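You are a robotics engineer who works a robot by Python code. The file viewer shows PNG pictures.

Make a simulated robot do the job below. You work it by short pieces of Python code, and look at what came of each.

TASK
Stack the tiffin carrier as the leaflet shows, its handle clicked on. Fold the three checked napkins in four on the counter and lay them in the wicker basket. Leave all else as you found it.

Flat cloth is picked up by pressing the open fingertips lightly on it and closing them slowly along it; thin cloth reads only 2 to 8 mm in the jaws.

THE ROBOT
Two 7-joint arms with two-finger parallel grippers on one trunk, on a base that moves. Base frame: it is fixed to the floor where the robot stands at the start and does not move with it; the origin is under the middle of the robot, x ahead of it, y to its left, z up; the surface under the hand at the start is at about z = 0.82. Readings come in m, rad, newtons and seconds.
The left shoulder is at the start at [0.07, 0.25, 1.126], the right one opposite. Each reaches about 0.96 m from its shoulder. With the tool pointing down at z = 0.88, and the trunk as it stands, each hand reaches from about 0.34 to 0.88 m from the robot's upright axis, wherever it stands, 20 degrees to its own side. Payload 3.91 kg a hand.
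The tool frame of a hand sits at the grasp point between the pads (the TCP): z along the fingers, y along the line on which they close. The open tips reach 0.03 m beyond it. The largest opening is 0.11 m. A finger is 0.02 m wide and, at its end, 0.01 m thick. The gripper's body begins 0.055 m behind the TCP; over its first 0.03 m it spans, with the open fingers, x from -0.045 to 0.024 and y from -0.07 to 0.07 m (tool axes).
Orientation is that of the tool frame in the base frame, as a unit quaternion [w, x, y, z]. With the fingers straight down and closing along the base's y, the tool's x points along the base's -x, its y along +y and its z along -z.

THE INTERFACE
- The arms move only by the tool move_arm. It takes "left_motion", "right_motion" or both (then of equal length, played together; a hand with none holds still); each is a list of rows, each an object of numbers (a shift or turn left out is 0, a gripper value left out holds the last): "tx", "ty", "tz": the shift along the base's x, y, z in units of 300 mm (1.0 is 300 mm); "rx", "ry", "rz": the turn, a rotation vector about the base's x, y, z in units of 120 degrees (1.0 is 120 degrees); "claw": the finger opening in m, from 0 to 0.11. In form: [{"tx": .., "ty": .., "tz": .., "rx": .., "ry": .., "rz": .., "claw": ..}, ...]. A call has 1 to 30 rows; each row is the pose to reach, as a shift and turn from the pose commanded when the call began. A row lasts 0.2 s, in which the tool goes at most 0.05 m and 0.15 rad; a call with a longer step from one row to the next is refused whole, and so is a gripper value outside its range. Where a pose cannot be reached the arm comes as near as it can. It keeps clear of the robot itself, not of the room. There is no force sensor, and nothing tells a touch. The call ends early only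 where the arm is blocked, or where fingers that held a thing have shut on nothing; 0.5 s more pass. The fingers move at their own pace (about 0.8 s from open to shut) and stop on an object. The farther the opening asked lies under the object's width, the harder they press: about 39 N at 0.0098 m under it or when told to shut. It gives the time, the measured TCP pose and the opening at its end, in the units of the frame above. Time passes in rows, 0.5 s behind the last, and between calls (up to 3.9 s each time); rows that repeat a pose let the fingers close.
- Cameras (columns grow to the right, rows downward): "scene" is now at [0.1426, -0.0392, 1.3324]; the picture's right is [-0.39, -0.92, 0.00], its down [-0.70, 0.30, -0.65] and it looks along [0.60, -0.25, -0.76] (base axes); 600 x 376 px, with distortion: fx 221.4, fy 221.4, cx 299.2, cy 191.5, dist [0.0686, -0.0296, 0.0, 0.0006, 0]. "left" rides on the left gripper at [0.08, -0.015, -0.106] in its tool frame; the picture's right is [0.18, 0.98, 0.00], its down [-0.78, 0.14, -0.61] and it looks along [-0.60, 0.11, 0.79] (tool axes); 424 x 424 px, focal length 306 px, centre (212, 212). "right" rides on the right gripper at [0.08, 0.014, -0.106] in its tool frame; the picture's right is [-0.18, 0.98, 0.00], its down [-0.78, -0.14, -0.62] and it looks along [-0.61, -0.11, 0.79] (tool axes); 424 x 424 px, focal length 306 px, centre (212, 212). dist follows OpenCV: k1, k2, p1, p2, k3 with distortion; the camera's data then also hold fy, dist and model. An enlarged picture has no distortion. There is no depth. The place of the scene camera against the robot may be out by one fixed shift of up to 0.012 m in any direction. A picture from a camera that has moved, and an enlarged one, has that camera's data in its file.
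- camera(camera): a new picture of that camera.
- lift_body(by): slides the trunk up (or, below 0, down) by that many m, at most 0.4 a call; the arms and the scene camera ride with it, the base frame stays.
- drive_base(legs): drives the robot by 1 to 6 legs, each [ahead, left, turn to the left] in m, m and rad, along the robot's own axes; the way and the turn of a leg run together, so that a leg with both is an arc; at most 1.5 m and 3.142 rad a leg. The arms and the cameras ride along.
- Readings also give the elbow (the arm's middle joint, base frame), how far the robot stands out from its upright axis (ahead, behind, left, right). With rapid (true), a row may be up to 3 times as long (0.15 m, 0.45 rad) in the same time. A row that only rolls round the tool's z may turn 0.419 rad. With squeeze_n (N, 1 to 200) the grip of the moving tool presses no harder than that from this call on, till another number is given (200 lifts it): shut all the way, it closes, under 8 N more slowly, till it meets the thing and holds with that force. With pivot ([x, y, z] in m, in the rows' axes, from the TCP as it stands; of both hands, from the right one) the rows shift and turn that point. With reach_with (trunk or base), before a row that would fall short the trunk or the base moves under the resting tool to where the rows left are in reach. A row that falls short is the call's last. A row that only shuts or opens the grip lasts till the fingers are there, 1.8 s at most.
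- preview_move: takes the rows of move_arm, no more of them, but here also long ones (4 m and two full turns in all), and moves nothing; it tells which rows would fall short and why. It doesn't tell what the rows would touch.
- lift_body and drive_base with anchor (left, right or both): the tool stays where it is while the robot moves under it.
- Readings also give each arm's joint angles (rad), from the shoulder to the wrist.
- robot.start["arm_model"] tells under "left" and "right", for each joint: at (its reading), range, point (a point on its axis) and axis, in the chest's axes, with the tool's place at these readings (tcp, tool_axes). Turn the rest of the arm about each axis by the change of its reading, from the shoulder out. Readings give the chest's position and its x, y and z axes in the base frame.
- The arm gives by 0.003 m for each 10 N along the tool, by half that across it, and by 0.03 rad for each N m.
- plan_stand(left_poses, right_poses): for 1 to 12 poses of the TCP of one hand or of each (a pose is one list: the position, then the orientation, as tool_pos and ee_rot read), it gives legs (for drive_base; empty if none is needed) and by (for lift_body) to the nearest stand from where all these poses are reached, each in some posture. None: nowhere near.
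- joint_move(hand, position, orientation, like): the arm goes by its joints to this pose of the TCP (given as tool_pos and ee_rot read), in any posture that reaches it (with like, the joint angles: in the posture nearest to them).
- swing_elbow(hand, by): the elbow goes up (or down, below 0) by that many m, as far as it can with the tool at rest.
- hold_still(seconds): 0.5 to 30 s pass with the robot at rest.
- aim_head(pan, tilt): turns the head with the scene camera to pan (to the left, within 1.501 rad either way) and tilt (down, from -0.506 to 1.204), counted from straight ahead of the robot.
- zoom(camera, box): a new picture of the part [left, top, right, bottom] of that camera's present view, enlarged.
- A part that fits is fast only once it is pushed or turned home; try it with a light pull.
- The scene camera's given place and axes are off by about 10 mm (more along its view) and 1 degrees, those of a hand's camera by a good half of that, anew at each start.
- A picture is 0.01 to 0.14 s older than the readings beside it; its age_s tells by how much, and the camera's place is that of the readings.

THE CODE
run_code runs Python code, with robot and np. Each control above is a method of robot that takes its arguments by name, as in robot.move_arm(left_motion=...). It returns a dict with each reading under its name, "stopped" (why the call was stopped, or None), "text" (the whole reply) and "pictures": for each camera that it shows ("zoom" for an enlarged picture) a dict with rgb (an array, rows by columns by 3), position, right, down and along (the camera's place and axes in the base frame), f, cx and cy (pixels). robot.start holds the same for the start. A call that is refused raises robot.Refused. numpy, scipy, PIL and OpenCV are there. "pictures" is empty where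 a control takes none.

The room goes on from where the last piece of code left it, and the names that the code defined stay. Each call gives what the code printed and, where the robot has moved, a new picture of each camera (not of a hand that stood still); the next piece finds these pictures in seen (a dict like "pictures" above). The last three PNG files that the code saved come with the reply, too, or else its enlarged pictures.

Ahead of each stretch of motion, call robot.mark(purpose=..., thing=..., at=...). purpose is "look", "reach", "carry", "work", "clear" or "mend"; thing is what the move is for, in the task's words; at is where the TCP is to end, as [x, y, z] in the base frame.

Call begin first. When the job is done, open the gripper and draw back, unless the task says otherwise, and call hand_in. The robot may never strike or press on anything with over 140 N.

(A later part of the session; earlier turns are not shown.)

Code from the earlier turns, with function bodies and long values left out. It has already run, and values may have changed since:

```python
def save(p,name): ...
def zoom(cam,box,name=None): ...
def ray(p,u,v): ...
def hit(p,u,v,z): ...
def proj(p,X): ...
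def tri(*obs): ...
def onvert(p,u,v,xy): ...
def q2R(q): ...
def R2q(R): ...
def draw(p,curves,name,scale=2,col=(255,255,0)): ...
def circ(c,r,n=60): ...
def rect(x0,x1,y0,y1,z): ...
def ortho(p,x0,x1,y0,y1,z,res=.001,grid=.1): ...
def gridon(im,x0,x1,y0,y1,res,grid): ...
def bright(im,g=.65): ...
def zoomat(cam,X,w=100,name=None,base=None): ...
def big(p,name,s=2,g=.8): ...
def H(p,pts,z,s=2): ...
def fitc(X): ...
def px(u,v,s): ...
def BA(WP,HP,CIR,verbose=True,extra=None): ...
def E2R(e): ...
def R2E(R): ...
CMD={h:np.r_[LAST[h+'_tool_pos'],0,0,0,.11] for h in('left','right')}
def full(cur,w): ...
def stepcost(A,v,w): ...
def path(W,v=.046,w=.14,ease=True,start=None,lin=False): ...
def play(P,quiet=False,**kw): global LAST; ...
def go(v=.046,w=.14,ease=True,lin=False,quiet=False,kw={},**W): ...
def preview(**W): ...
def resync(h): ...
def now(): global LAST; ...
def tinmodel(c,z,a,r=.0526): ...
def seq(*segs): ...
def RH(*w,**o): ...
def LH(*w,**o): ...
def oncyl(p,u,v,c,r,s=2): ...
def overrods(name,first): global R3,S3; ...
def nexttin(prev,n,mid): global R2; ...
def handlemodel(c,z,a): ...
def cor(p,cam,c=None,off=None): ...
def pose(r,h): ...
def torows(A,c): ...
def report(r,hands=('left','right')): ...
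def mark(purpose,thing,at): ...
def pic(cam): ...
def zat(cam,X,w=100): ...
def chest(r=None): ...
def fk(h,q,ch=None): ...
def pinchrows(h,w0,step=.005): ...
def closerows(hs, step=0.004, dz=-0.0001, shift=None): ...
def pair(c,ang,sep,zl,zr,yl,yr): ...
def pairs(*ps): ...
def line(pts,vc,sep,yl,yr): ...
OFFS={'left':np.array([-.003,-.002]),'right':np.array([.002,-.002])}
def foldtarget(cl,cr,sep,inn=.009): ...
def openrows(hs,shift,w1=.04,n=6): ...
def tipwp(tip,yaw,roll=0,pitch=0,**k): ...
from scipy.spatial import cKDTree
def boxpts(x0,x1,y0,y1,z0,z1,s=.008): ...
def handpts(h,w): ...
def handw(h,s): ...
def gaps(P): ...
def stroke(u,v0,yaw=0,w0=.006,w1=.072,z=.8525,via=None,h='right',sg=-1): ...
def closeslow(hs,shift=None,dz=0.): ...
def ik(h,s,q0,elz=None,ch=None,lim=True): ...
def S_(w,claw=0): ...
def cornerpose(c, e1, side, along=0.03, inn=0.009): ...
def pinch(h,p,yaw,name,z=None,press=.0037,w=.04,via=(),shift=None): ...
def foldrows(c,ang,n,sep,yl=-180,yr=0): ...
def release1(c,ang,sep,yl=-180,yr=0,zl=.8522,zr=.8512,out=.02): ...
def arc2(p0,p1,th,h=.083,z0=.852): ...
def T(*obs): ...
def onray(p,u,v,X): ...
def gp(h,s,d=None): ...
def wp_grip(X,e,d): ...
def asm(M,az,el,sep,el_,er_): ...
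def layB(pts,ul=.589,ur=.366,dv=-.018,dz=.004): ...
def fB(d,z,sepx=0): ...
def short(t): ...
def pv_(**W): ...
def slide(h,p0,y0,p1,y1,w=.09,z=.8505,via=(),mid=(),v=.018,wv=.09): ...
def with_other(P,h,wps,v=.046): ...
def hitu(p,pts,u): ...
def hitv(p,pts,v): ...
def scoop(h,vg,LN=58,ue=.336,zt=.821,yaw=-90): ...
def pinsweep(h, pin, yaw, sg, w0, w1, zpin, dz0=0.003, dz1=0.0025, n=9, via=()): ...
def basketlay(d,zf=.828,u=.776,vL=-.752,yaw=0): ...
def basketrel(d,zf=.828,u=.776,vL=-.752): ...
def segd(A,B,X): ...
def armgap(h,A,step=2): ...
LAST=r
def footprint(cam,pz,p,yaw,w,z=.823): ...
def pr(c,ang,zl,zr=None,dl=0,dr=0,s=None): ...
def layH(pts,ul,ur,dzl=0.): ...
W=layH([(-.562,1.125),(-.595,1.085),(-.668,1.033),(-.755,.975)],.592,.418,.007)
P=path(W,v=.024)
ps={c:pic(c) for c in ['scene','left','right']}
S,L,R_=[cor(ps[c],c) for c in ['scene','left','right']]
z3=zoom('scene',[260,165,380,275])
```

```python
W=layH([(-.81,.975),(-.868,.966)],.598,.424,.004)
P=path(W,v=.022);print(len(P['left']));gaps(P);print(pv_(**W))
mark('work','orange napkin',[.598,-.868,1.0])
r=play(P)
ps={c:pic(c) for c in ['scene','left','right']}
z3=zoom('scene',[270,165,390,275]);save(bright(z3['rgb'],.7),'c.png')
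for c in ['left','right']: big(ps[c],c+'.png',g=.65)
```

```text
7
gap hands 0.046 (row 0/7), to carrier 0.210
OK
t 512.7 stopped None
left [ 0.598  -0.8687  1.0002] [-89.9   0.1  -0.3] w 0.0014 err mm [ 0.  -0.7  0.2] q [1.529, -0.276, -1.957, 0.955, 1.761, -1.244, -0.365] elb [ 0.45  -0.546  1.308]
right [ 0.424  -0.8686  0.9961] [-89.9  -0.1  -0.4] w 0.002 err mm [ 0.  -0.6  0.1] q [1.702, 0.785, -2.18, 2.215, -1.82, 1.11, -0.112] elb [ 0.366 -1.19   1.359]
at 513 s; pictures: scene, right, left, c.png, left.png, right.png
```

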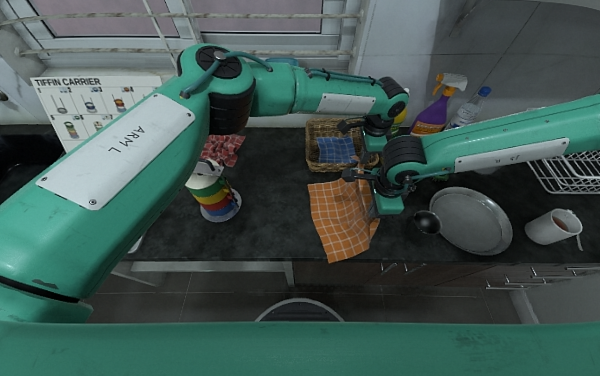

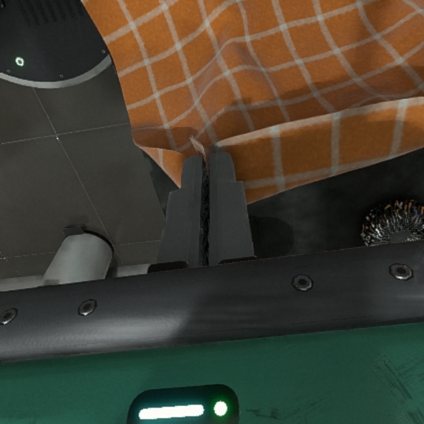

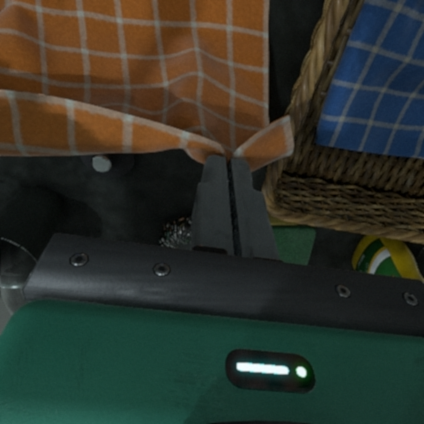

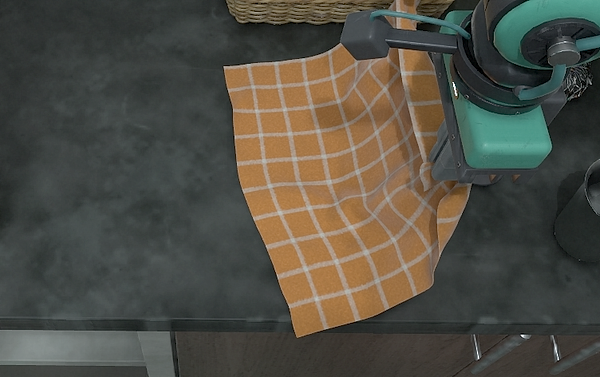

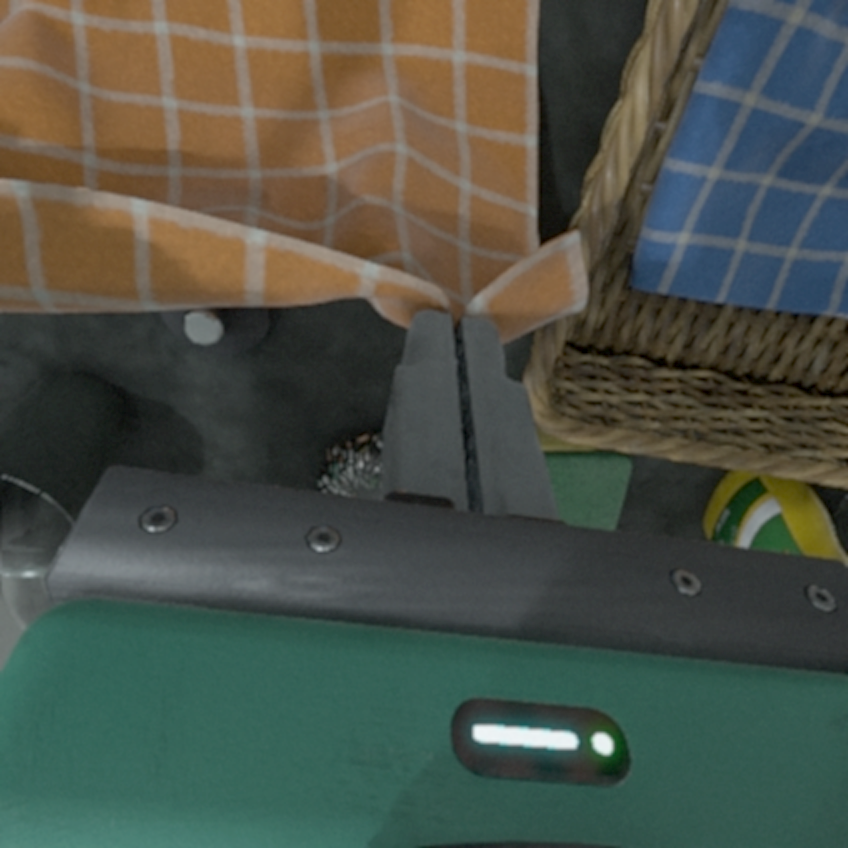

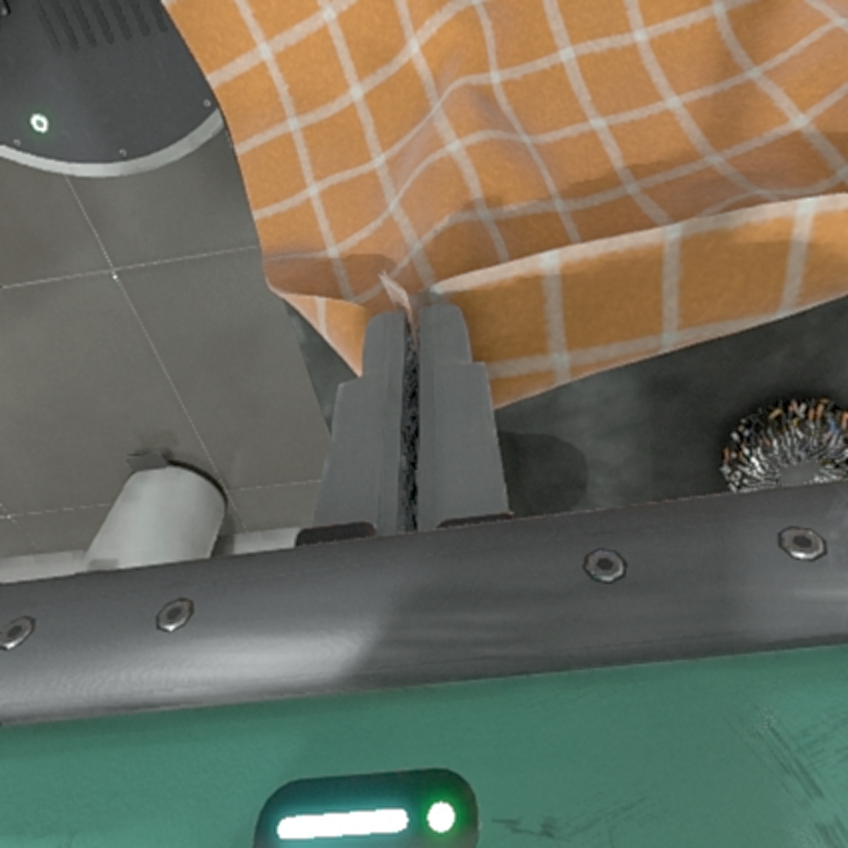

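```python
cz=cor(z3,'scene')
print(z3['rgb'].shape)
print(H(cz,[(224,67),(232,110),(237,165),(247,207),(268,255),(297,337),(433,286),(340,45)],.822,s=1).round(3))
S,L,R_=[cor(ps[c],c) for c in ['scene','left','right']]
print(H(R_,[(165,0),(210,85),(237,155)],.822).round(3));print(H(L,[(540,0),(537,70)],.822).round(3))
```

```text
(377, 600, 3)
[[ 0.612 -0.7    0.822]
 [ 0.558 -0.707  0.822]
 [ 0.494 -0.71   0.822]
 [ 0.448 -0.719  0.822]
 [ 0.4   -0.737  0.822]
 [ 0.324 -0.758  0.822]
 [ 0.37  -0.887  0.822]
 [ 0.641 -0.829  0.822]]
[[ 0.338 -0.788  0.822]
 [ 0.344 -0.818  0.822]
 [ 0.345 -0.845  0.822]]
[[ 0.623 -0.793  0.822]
 [ 0.629 -0.817  0.822]]
at 513 s; pictures: none, as the robot has not moved
```

```python
cF=np.array([.612,-.700]);cN=np.array([.324,-.758]);e=(cF-cN)/np.linalg.norm(cF-cN);n=np.array([e[1],-e[0]]);ang=np.degrees(np.arctan2(e[1],e[0]))
c=(cF-.065*e+cN+.056*e)/2+.007*n+(OFFS['left']+OFFS['right'])/2;print(c,ang,np.linalg.norm(cF-cN))
W=pairs(pr(c+n*.088+e*.008,ang-3,.966),pr(c+n*.042,ang,.918),pr(c+n*.005,ang,.877))
P=path(W,v=.024);print(len(P['left']));gaps(P);print(pv_(**W))
mark('work','orange napkin',[*W['left'][-1]['p']])
r=play(P)
ps={c_:pic(c_) for c_ in ['scene','left','right']}
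z3=zoom('scene',[270,165,390,275]);save(bright(z3['rgb'],.7),'c.png')
for c_ in ['left','right']: big(ps[c_],c_+'.png',g=.65)
```

```text
[ 0.4645 -0.7388] 11.386428796409199 0.29378223227417954
10
gap hands 0.046 (row 1/10), to carrier 0.155
OK
t 515.0 stopped None
left [ 0.5503 -0.7267  0.8778] [-78.9   0.2  -0.2] w 0.0014 err mm [-0.5 -0.2  0.8] q [1.454, 0.019, -2.145, 1.361, 1.567, -0.988, -0.002] elb [ 0.467 -0.429  1.275]
right [ 0.3794 -0.7607  0.8768] [-78.7  -0.1  -0.2] w 0.0017 err mm [-0.7  0.1 -0.2] q [1.401, 0.431, -2.197, 2.054, -2.086, 1.061, 0.044] elb [ 0.435 -1.072  1.259]
at 515 s; pictures: scene, right, left, c.png, left.png, right.png
```

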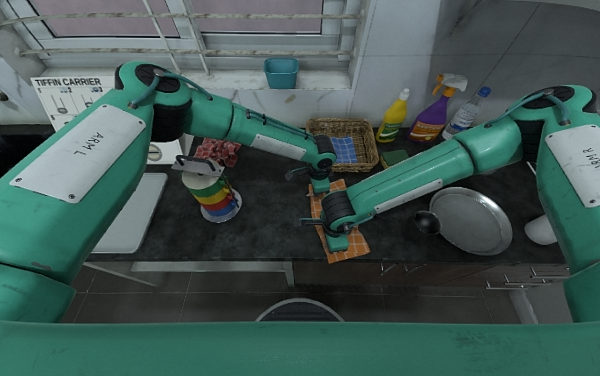

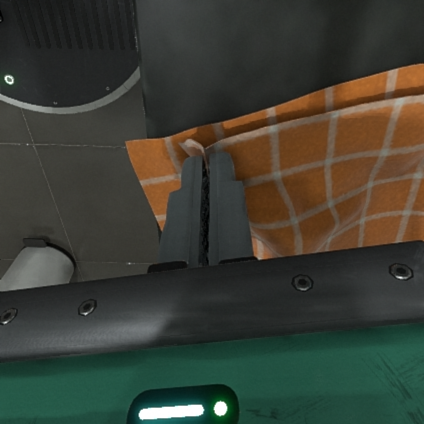

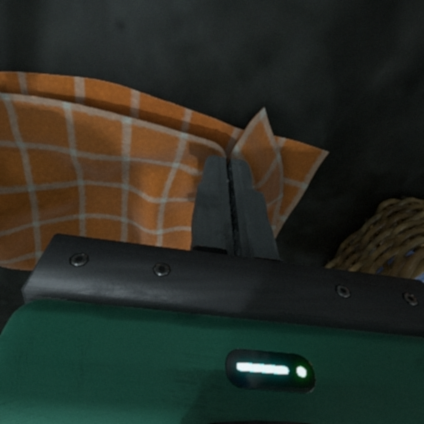

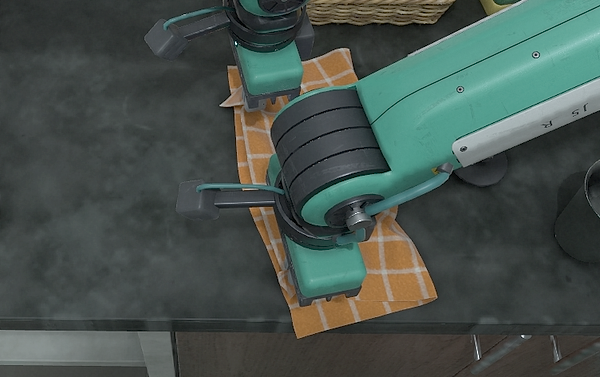

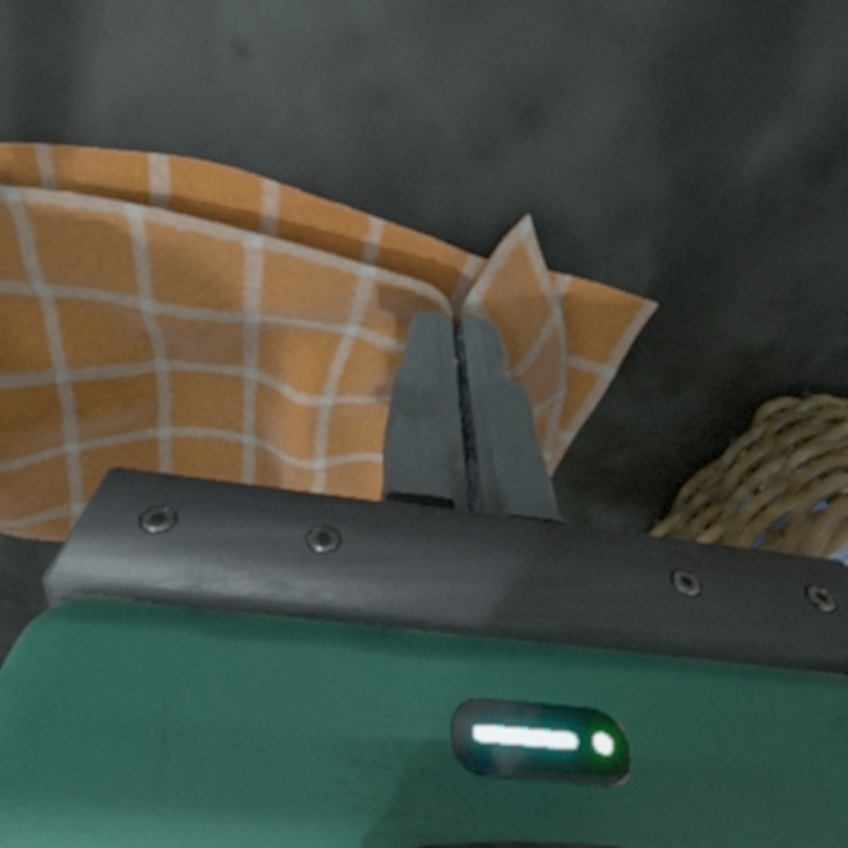

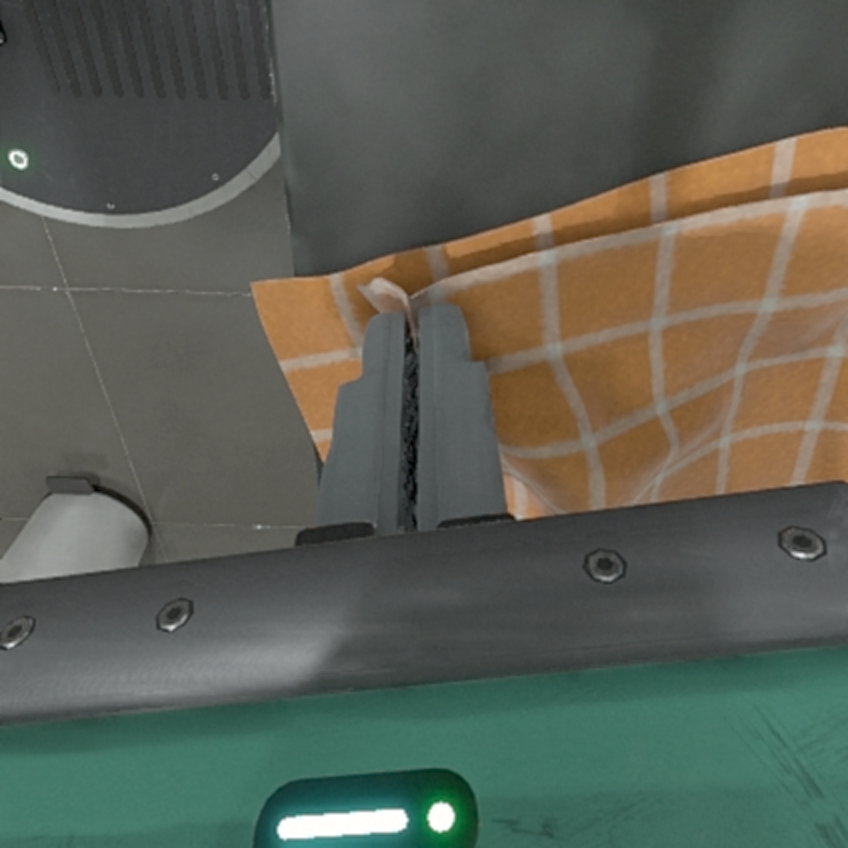

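```python
S,L,R_=[cor(ps[c_],c_) for c_ in ['scene','left','right']]
f=lambda X:np.c_[(X[:,:2]-cN)@e,(X[:,:2]-cN)@n].round(4)
print('L bottom',f(H(L,[(657,303),(565,277),(475,260),(377,220),(272,181),(159,155),(43,146)],.822)))
print('L top',f(H(L,[(528,214),(440,298),(370,268),(254,235),(135,206),(12,188)],.8465)))
print('R bottom',f(H(R_,[(251,283),(335,275),(433,247),(543,216),(658,176),(787,141)],.822)))
print('R top',f(H(R_,[(360,288),(420,292),(547,251),(670,223),(797,197)],.8465)))
print(f(np.array([CMD['left'][:3],CMD['right'][:3]])))
z1=zoom('right',[120,100,280,260]);save(bright(z1['rgb'],.8),'a.png')
z2=zoom('left',[170,90,340,260]);save(bright(z2['rgb'],.6),'b.png')
```

```text
L bottom [[ 0.2919  0.003 ]
 [ 0.2612 -0.0002]
 [ 0.2334 -0.0007]
 [ 0.2035 -0.0073]
 [ 0.1741 -0.0128]
 [ 0.1446 -0.0142]
 [ 0.115  -0.0112]]
L top [[ 0.2392 -0.024 ]
 [ 0.2226  0.0014]
 [ 0.2035 -0.0037]
 [ 0.1745 -0.0071]
 [ 0.1466 -0.0093]
 [ 0.1189 -0.0085]]
R bottom [[ 0.0065 -0.0004]
 [ 0.0305  0.0015]
 [ 0.0589 -0.0017]
 [ 0.0888 -0.0049]
 [ 0.118  -0.0099]
 [ 0.1485 -0.0128]]
R top [[ 0.0413 -0.0045]
 [ 0.0554 -0.0009]
 [ 0.0861 -0.0059]
 [ 0.1136 -0.0076]
 [ 0.1406 -0.0086]]
[[0.2285 0.0139]
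 [0.0545 0.0139]]
at 515 s; pictures: a.png, b.png
```

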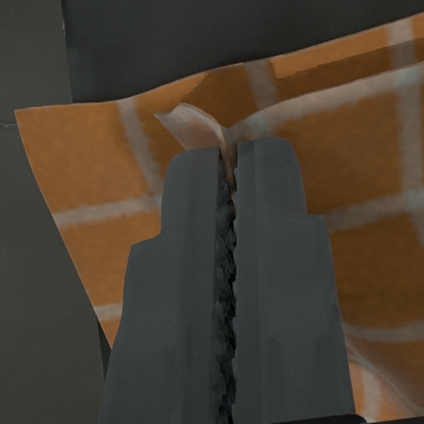

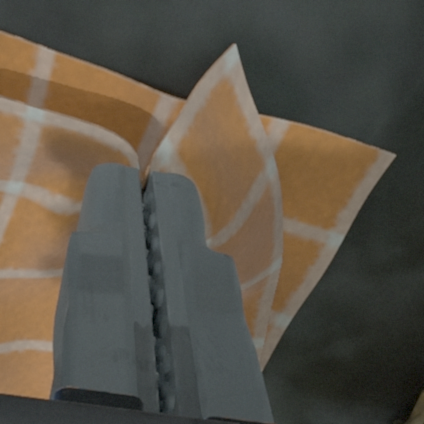

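```python
def release2(c,ang,sep,zl=.8530,zr=.8518,ro=3,w1=.036):
    e3=np.array([np.cos(np.radians(ang)),np.sin(np.radians(ang)),0]);c3=np.array([*c,0])
    W=dict(left=[tipwp(c3+e3*sep/2+[0,0,zl-.03],ang-90,roll=-ro)],right=[tipwp(c3-e3*sep/2+[0,0,zr-.03],ang-90,roll=ro)])
    P=path(W,v=.012,ease=False)
    old={h:CMD[h].copy() for h in CMD}
    for h in CMD: CMD[h]=P[h][-1].copy()
    O=openrows(['left','right'],dict(left=e3*w1/2,right=-e3*w1/2),w1=w1)
    for h in CMD: CMD[h]=old[h]
    return {h:np.vstack([P[h],O[h]]) for h in P}
c2=c+n*.001+e*.001
P=release2(c2,ang,.172);gaps(P)
mark('work','orange napkin',P['left'][-1][:3])
r=play(P)
mark('clear','orange napkin',[.44,-.97,1.02])
W=dict(left=[dict(d=[0,0,.035],roll=0),dict(p=[.55,-.73,.94]),dict(p=[.52,-.745,.96],claw=.06)],right=[dict(d=[0,0,.035],roll=0),dict(p=[.38,-.84,.97]),dict(p=[.44,-.99,1.04],yaw=-90)])
P=path(W,v=.04);gaps(P)
r=play(P)
ps={c_:pic(c_) for c_ in ['scene','left','right']}
z3=zoom('scene',[270,165,390,275]);save(bright(z3['rgb'],.7),'c.png')
for c_ in ['left','right']: big(ps[c_],c_+'.png',g=.65)
```

```text
gap hands 0.048 (row 0/10), to carrier 0.148
t 522.3 stopped None
left [ 0.5691 -0.7188  0.854 ] [-78.9   0.4  -3.1] w 0.0361 err mm [-0.1 -0.1  1. ] q [1.393, 0.016, -2.129, 1.232, 1.639, -0.997, -0.148] elb [ 0.462 -0.429  1.251]
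right [ 0.362  -0.761   0.8521] [-78.4   0.1   2.6] w 0.0358 err mm [-0.1 -0.6  0.3] q [1.332, 0.428, -2.218, 2.061, -2.239, 1.073, 0.129] elb [ 0.429 -1.07   1.233]
gap hands 0.065 (row 6/10), to carrier 0.148
t 524.7 stopped None
left [ 0.5195 -0.7454  0.9603] [-78.9   0.2  -0.1] w 0.0602 err mm [-0.5 -0.4  0.3] q [1.593, 0.033, -2.084, 1.546, 1.611, -1.061, 0.117] elb [ 0.471 -0.423  1.333]
right [ 0.4396 -0.9911  1.04  ] [-89.9  -0.1  -0.1] w 0.0358 err mm [-0.4 -1.1 -0. ] q [1.775, 1.166, -2.121, 2.208, -1.731, 1.234, -0.522] elb [ 0.244 -1.28   1.358]
at 525 s; pictures: scene, right, left, c.png, left.png, right.png
```

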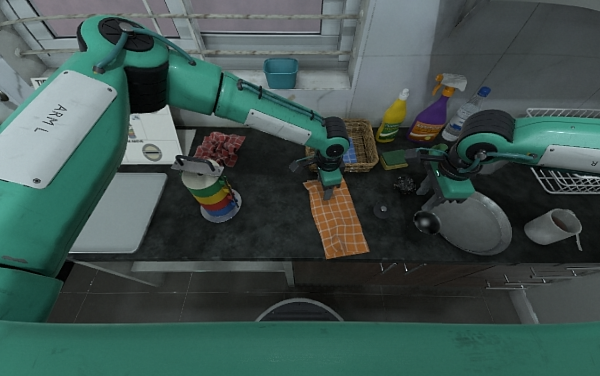

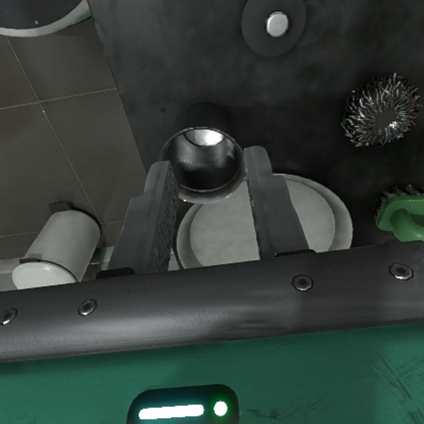

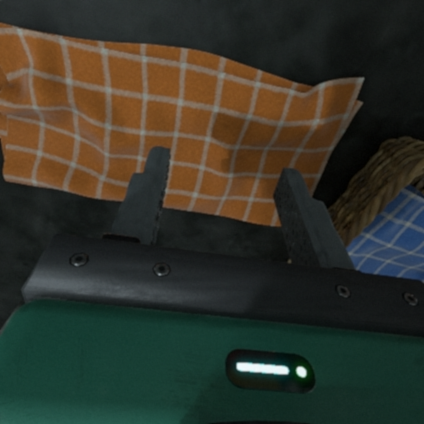

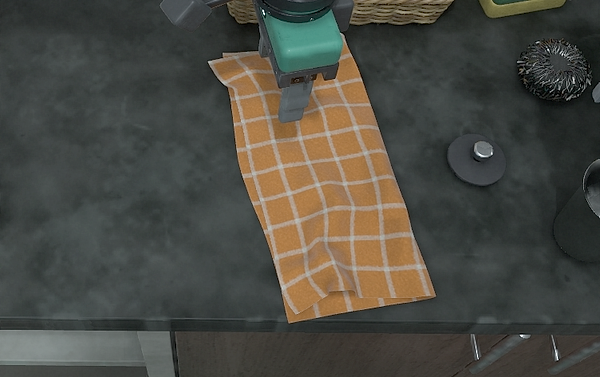

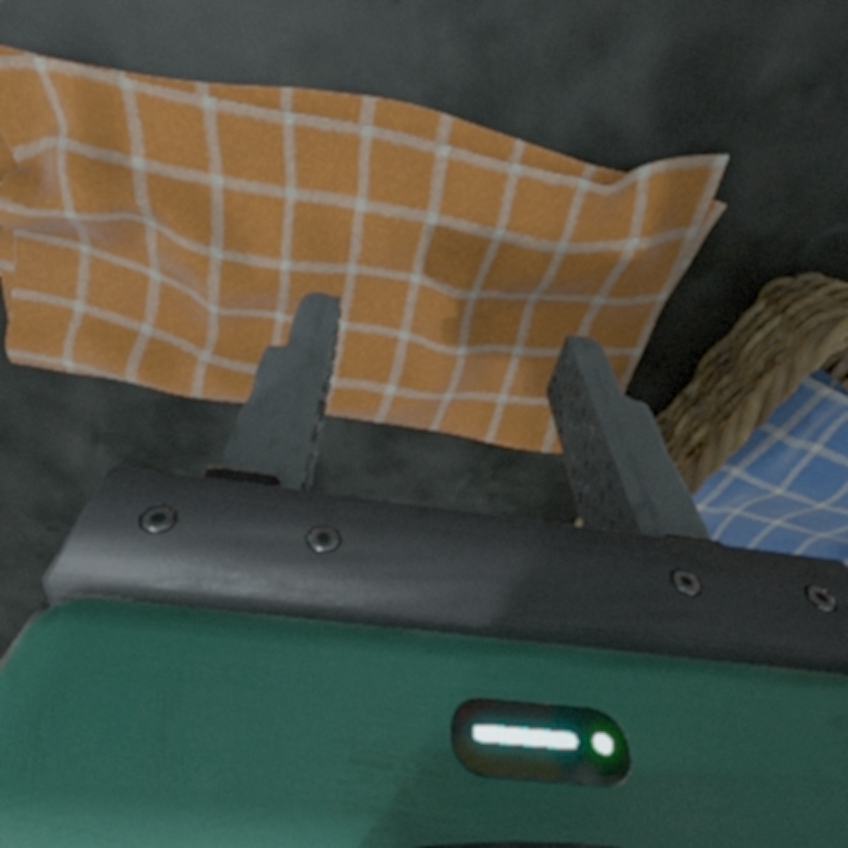

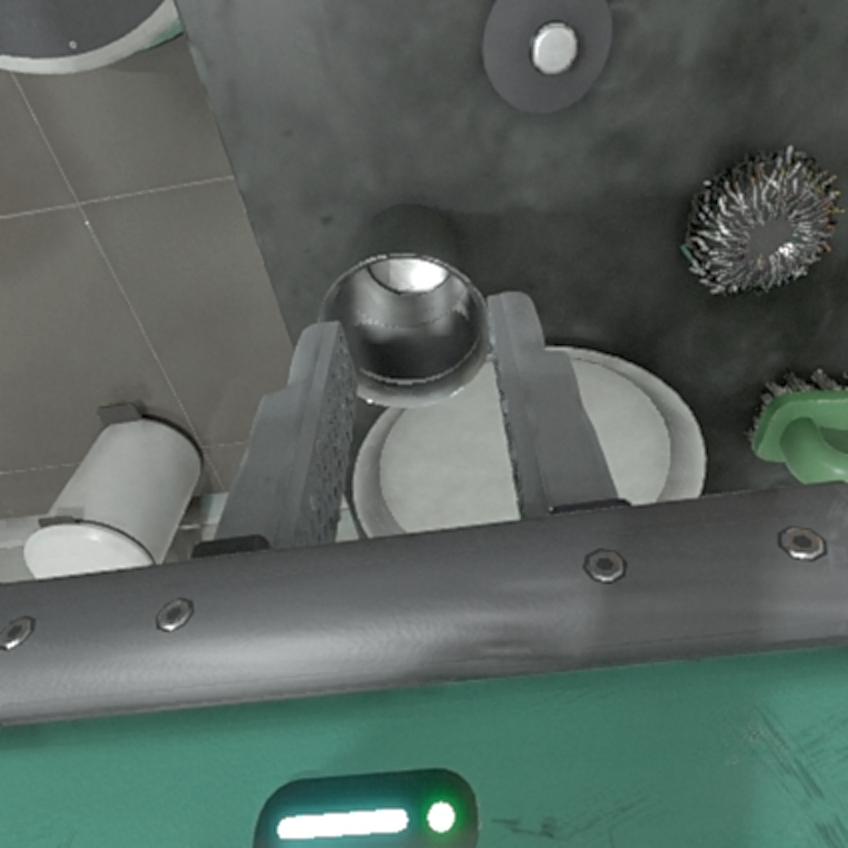

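```python
cz=cor(z3,'scene');L=cor(ps['left'],'left')
print('scene',H(cz,[(289,323),(436,297),(297,315),(345,292),(222,53),(209,61),(345,37),(240,170),(390,165)],.823,s=1).round(3))
print('left',H(L,[(727,155),(724,206),(560,453),(8,360),(0,46),(372,97),(330,416)],.823).round(3))
z4=zoom('scene',[315,225,385,272]);save(bright(z4['rgb'],.7),'a.png')
```

```text
scene [[ 0.336 -0.752  0.823]
 [ 0.359 -0.888  0.823]
 [ 0.343 -0.76   0.823]
 [ 0.364 -0.806  0.823]
 [ 0.631 -0.698  0.823]
 [ 0.62  -0.683  0.823]
 [ 0.652 -0.836  0.823]
 [ 0.488 -0.713  0.823]
 [ 0.493 -0.864  0.823]]
left [[ 0.616 -0.684  0.823]
 [ 0.627 -0.7    0.823]
 [ 0.631 -0.843  0.823]
 [ 0.354 -0.888  0.823]
 [ 0.353 -0.749  0.823]
 [ 0.48  -0.716  0.823]
 [ 0.507 -0.864  0.823]]
at 525 s; pictures: a.png
```

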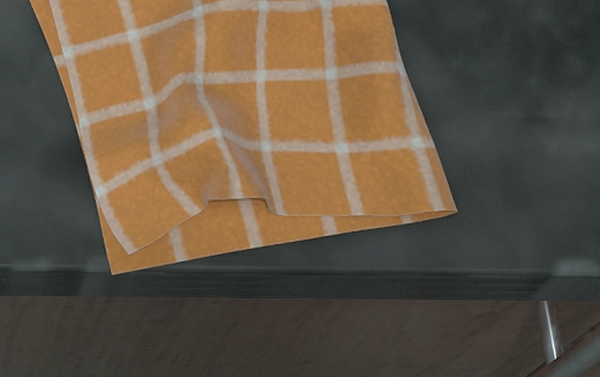

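```python
P=slide('left',[.492,-.792],-79.5,[.452,-.69],-90,w=.10,z=.8505);gaps(P);armgap('left',P['left']);print(len(P['left']))
mark('work','orange napkin',[.452,-.69,.8505])
r=play(P)
ps={c_:pic(c_) for c_ in ['scene','left']}
z3=zoom('scene',[250,175,370,285]);save(bright(z3['rgb'],.7),'c.png')
big(ps['left'],'left.png',g=.65)
```

```text
gap hands 0.060 (row 1/15), to carrier 0.125
arm-carrier gap 0.106 elbow [ 0.468 -0.406  1.278] last elbow [ 0.47 -0.4   1.3 ] maxerr 0.0000
15
t 528.2 stopped None
left [ 0.4508 -0.6904  0.8816] [-90.2   0.4  -0.1] w 0.0997 err mm [-1.2 -0.4  1.1] q [1.485, 0.119, -2.194, 1.726, 1.356, -0.97, 0.127] elb [ 0.467 -0.389  1.287]
at 528 s; pictures: scene, left, c.png, left.png
```

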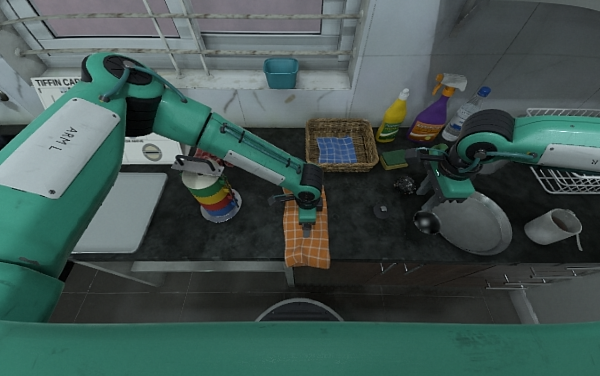

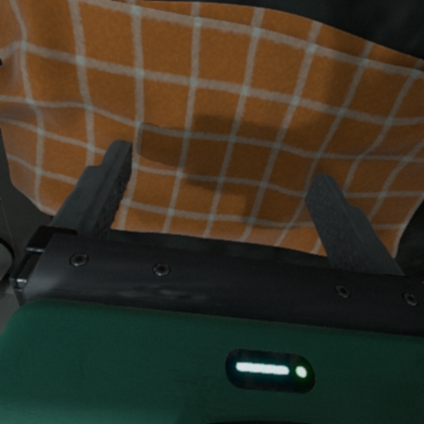

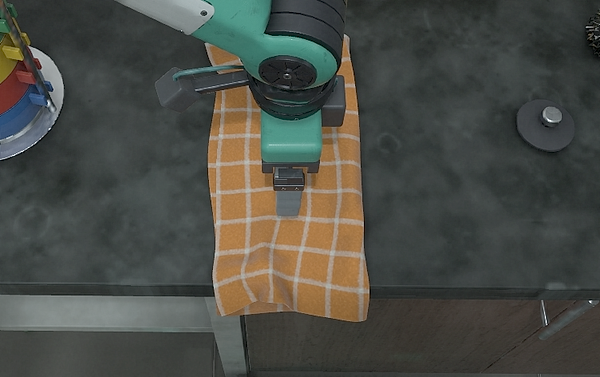

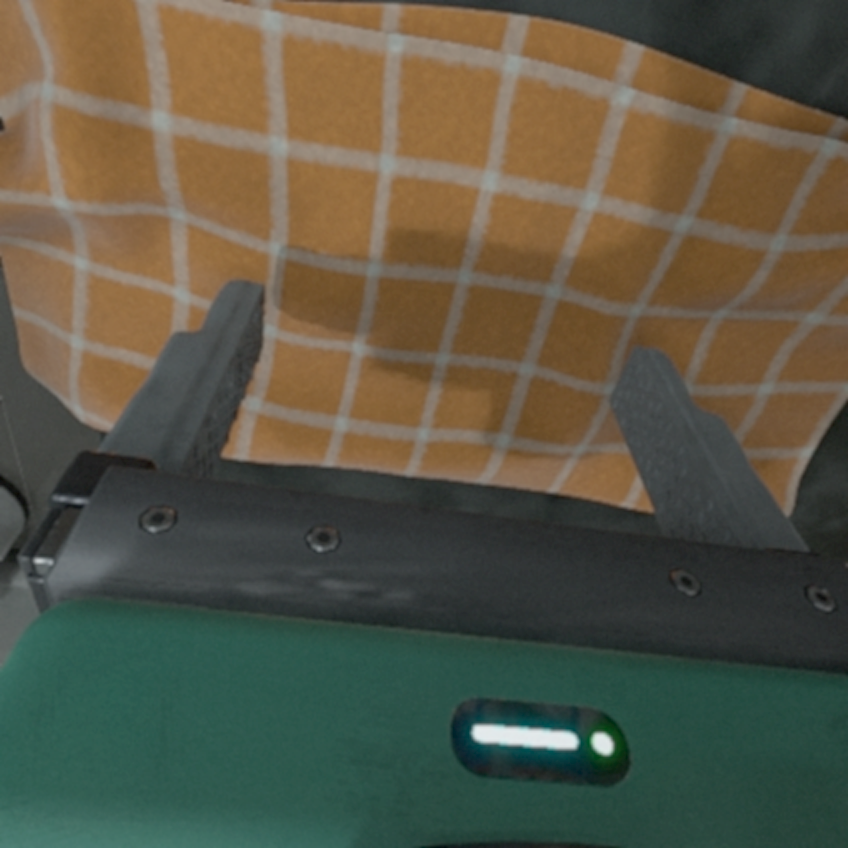

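```python
cz=cor(z3,'scene')
print('scene',H(cz,[(218,315),(366,321),(295,310),(250,306),(348,35),(207,45),(208,165),(362,165)],.818,s=1).round(3))
vg=-.698
W=dict(left=[tipwp([.345,vg,.885],-90,roll=25,claw=.08),tipwp([.290,vg,.845],-90,roll=50,claw=.065),tipwp([.286,vg,.815],-90,roll=58,claw=.06)])
P=path(W,v=.04);gaps(P);armgap('left',P['left']);print(pv_(**W))
mark('reach','orange napkin',W['left'][-1]['p'])
r=play(P)
ps={c_:pic(c_) for c_ in ['scene','left']}
z3=zoom('scene',[250,175,370,285]);save(bright(z3['rgb'],.7),'c.png')
big(ps['left'],'left.png',g=.65)
```

```text
scene [[ 0.315 -0.628  0.818]
 [ 0.309 -0.759  0.818]
 [ 0.319 -0.696  0.818]
 [ 0.322 -0.656  0.818]
 [ 0.611 -0.761  0.818]
 [ 0.599 -0.607  0.818]
 [ 0.459 -0.614  0.818]
 [ 0.458 -0.766  0.818]]
gap hands 0.140 (row 0/9), to carrier 0.138
arm-carrier gap 0.099 elbow [ 0.384 -0.532  1.109] last elbow [ 0.384 -0.532  1.109] maxerr 0.0022
left hand would fall short: row 5 (row 5: joint 3, 6 at its end (1 is at the shoulder); short by 0.006 m and 0.035 rad; another posture of the arm rea
t 530.4 stopped None
left [ 0.2621 -0.699   0.8374] [-89.9   0.1  56.1] w 0.0616 err mm [ 1.5 -1.   6.5] q [1.016, -0.271, -2.562, 1.908, 0.271, -2.016, 1.1] elb [ 0.387 -0.537  1.117]
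at 530 s; pictures: scene, left, c.png, left.png
```

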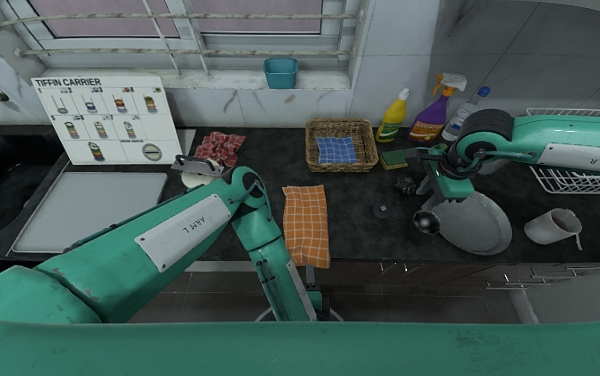

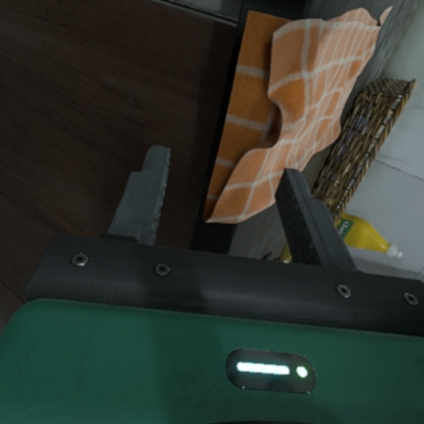

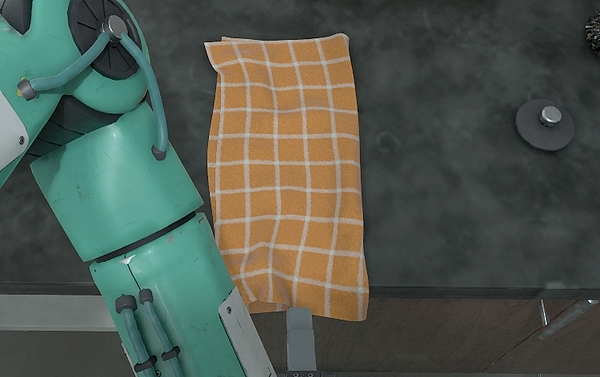

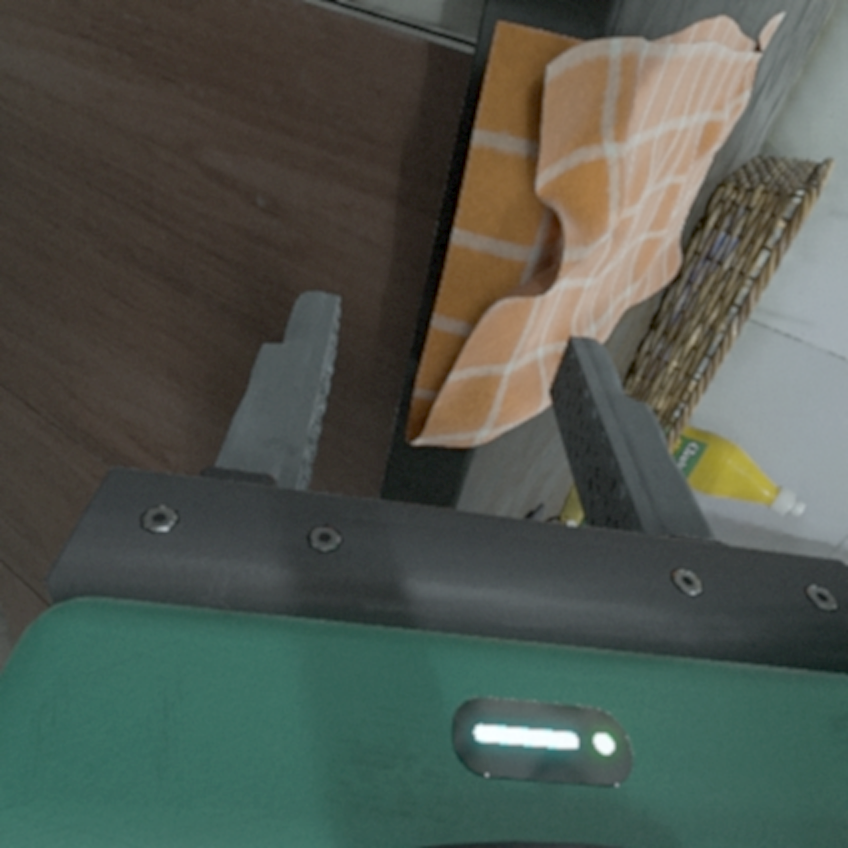

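```python
print(LAST['text'])
L=cor(ps['left'],'left');cz=cor(z3,'scene')
S=cor(ps['scene'],'scene')
def T1(*obs):
    X,res=tri(*obs);return X.round(4),np.round(res,4)
print('fold corner',T1((L,411/2,442/2),(cz,366,321)))
print('top edge at v=-.698',hitv(L,[(480,325),(500,298)],-.698).round(4),'bottom',hitv(L,[(445,250),(436,300)],-.698).round(4))
for X in [[.336,-.698,.821],[.336,-.698,.785],[.31,-.698,.815],[.32,-.698,.80]]: print(X,proj(L,np.array(X))*2)
print(np.array([j['range'] for j in robot.start['arm_model']['left']['joints']]) if 'joints' in robot.start['arm_model']['left'] else robot.start['arm_model']['left'].keys())
```

```text
clock: 530.4
left_tool_pos: [0.1686, -0.7272, 0.8374]
left_ee_rot: [0.353, 0.663, 0.582, 0.311]
left_gripper_width: 0.0616
left_joint angles: [1.016, -0.271, -2.562, 1.908, 0.271, -2.016, 1.1]
left_elbow: [0.314, -0.583, 1.117]
left hand out of reach, approached as far as the arm can: row 9 (row 9: joint 3, 6 at its end (1 is at the shoulder); short by 0.006 m and 0.035 rad)
right_tool_pos: [0.307, -1.0396, 1.0397]
right_ee_rot: [-0.001, 0.751, 0.66, -0.002]
right_gripper_width: 0.0358
right_joint angles: [1.798, 1.155, -2.147, 2.203, -1.719, 1.223, -0.522]
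right_elbow: [0.078, -1.3, 1.362]
left joints allow a turn about the tool's z of: [4.014, -1.92]
trunk travel left (down, up): [-0.768, 0.172]
robot x, y, heading: [-0.0895, -0.6679, -0.132]
stands out: [0.49, 0.29, 0.32, 0.69]
chest position: [-0.0829, -0.6673, 1.3324]
chest axes: [[0.9917, -0.1287, -0.003], [0.1287, 0.9917, 0.0018], [0.0027, -0.0021, 1.0]]
head pan, tilt: [0.0, 1.002]
fold corner (array([ 0.312 , -0.7607,  0.8041]), array([0.0002, 0.0002]))
top edge at v=-.698 [[ 0.3018 -0.698   0.8223]
 [ 0.3232 -0.698   0.8178]] bottom [[ 0.3399 -0.698   0.7865]
 [ 0.3041 -0.698   0.8054]]
[0.336, -0.698, 0.821] [[525.2048 290.1541]]
[0.336, -0.698, 0.785] [[435.2273 250.49  ]]
[0.31, -0.698, 0.815] [[471.8718 306.2467]]
[0.32, -0.698, 0.8] [[447.537 278.78 ]]
dict_keys(['at', 'range', 'point', 'axis', 'slides', 'tcp', 'tool_axes'])
at 530 s; pictures: none, as the robot has not moved
```

```python
print(robot.preview_move(left_motion=[dict(tx=0.)])['text'])
print(np.array(robot.start['arm_model']['left']['range']))
old=CMD['left'].copy()
P=scoop('left',vg)
print(P['left'].round(4))
print(robot.preview_move(left_motion=torows(P['left'],CMD['left']))['text'])
resync('left');print(CMD['left'])
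P=scoop('left',vg)
print(robot.preview_move(left_motion=torows(P['left'],CMD['left']))['text'])
```

```text
every row is in reach
[[-1.1519  2.9671]
 [-0.4014  2.5656]
 [-2.5656  2.5656]
 [ 0.0349  2.5133]
 [-2.8623  2.8623]
 [-2.0071  2.0071]
 [-3.002   3.002 ]]
[[  0.2809  -0.698    0.8287 -90.       0.      58.       0.06  ]
 [  0.3012  -0.698    0.8265 -90.       0.      58.       0.06  ]
 [  0.3215  -0.698    0.8243 -90.       0.      58.       0.06  ]
 [  0.318   -0.698    0.83   -90.       0.      58.       0.045 ]
 [  0.314   -0.698    0.8348 -90.       0.      58.       0.028 ]
 [  0.311   -0.698    0.8384 -90.       0.      58.       0.013 ]
 [  0.3094  -0.698    0.8397 -90.       0.      58.       0.    ]
 [  0.3094  -0.698    0.8397 -90.       0.      58.       0.    ]]
every row is in reach
[  0.2621  -0.699    0.8374 -89.8992   0.0856  56.1394   0.06  ]
every row is in reach
at 530 s; pictures: scene
```

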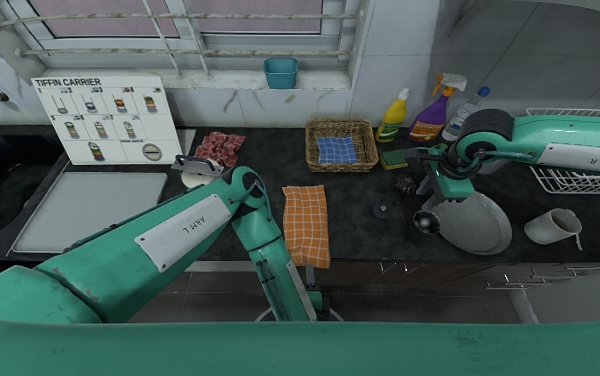

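```python
mark('reach','orange napkin',P['left'][-1][:3])
r=play({'left':P['left'][:3]})
err=pose(r,'left')[0]-CMD['left'][:3]
if np.abs(err).max()<.0025:
    r=play({'left':P['left'][3:]})
ps={c_:pic(c_) for c_ in ['scene','left']}
z3=zoom('scene',[250,175,370,285]);save(bright(z3['rgb'],.7),'c.png')
big(ps['left'],'left.png',g=.65)
```

```text
t 531.5 stopped None
left [ 0.3217 -0.6978  0.8246] [-90.2  -0.2  58. ] w 0.0616 err mm [0.3 0.2 0.3] q [1.005, -0.115, -2.461, 1.84, 0.084, -1.916, 0.915] elb [ 0.397 -0.478  1.107]
t 532.8 stopped None
left [ 0.3093 -0.6982  0.8413] [-90.1   0.2  58.5] w 0.0022 err mm [-0.1 -0.2  1.6] q [0.942, -0.052, -2.379, 1.887, -0.023, -1.981, 0.794] elb [ 0.385 -0.453  1.087]
at 533 s; pictures: scene, left, c.png, left.png
```

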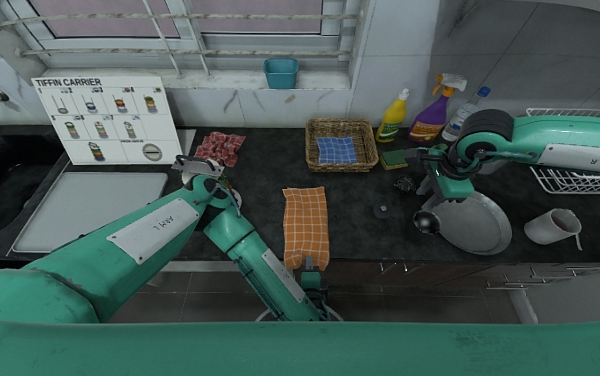

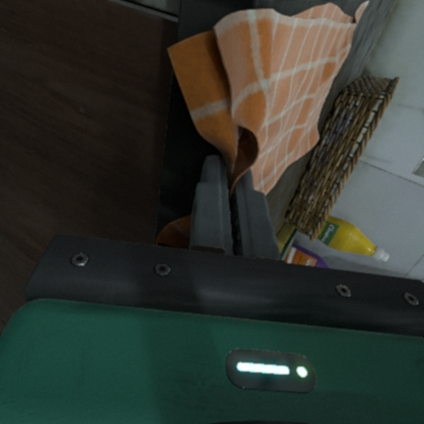

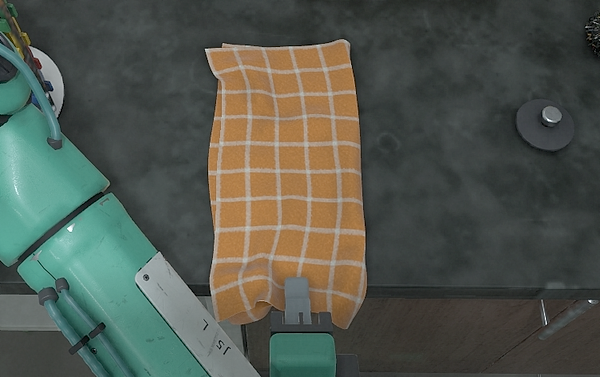

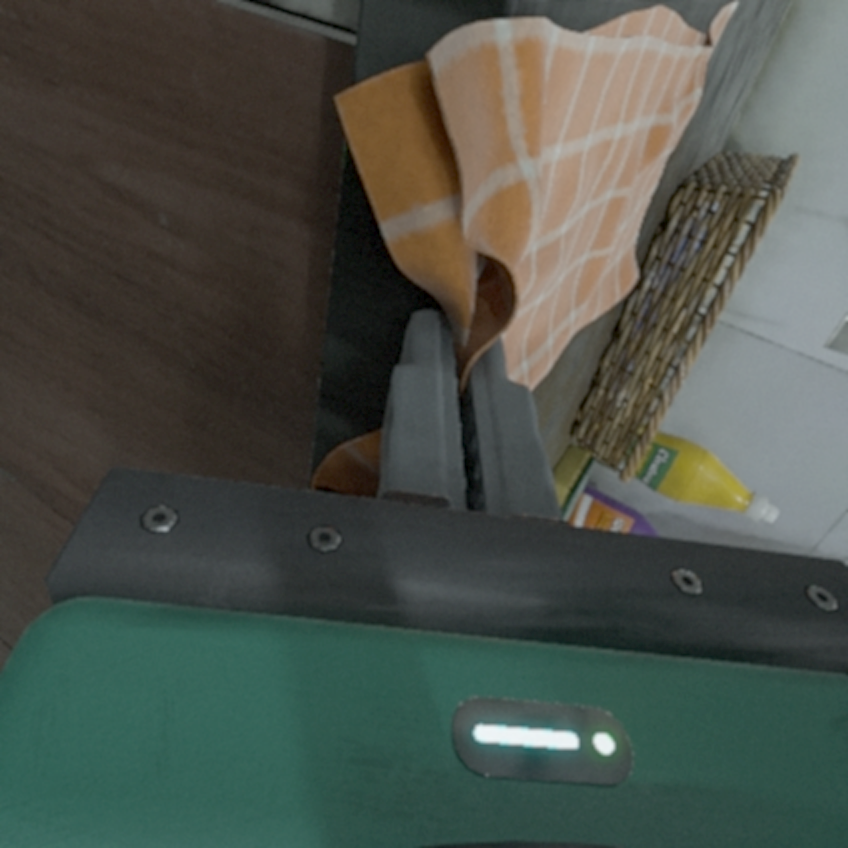

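```python
def rect(u0,u1,v0,v1,z,n=40):
    t=np.linspace(0,1,n);return np.vstack([np.c_[u0+(u1-u0)*t,np.full(n,v),np.full(n,z)] for v in(v0,v1)]+[np.c_[np.full(n,u),v0+(v1-v0)*t,np.full(n,z)] for u in(u0,u1)])
BASK=np.vstack([rect(.658+k*.004,.89-k*.004,-.95+k*.004,-.70-k*.004,.89-k*.012) for k in range(6)])
def bgap(h,A):
    g=[cKDTree(BASK).query(handw(h,s))[0].min() for s in A];print('basket gap %.3f row %d/%d'%(min(g),np.argmin(g),len(A)));return min(g)
W=dict(left=[tipwp([.325,vg,.848],-90,roll=47),tipwp([.335,vg,.884],-90,roll=35),tipwp([.37,vg,.92],-90,roll=20),tipwp([.43,vg,.933],-90,roll=3)])
P=path(W,v=.026,w=.12);print(len(P['left']));gaps(P);armgap('left',P['left'])
t_=robot.preview_move(left_motion=torows(P['left'],CMD['left']))['text'];print(t_)
if 'every row' in t_:
    mark('work','orange napkin',W['left'][-1]['p'])
    r=play(P)
    ps={c_:pic(c_) for c_ in ['scene','left']}
    z3=zoom('scene',[250,165,370,275]);save(bright(z3['rgb'],.7),'c.png')
    big(ps['left'],'left.png',g=.65)
```

```text
10
gap hands 0.128 (row 9/10), to carrier 0.148
arm-carrier gap 0.052 elbow [ 0.407 -0.416  1.118] last elbow [ 0.431 -0.329  1.186] maxerr 0.0000
every row is in reach
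t 535.3 stopped None
left [ 0.4289 -0.6983  0.9634] [-89.9  -0.3   2.9] w 0.0022 err mm [ 0.5 -0.3  0.4] q [1.204, 0.281, -1.684, 1.916, 1.11, -1.496, 0.105] elb [ 0.433 -0.327  1.19 ]
at 536 s; pictures: scene, left, c.png, left.png
```

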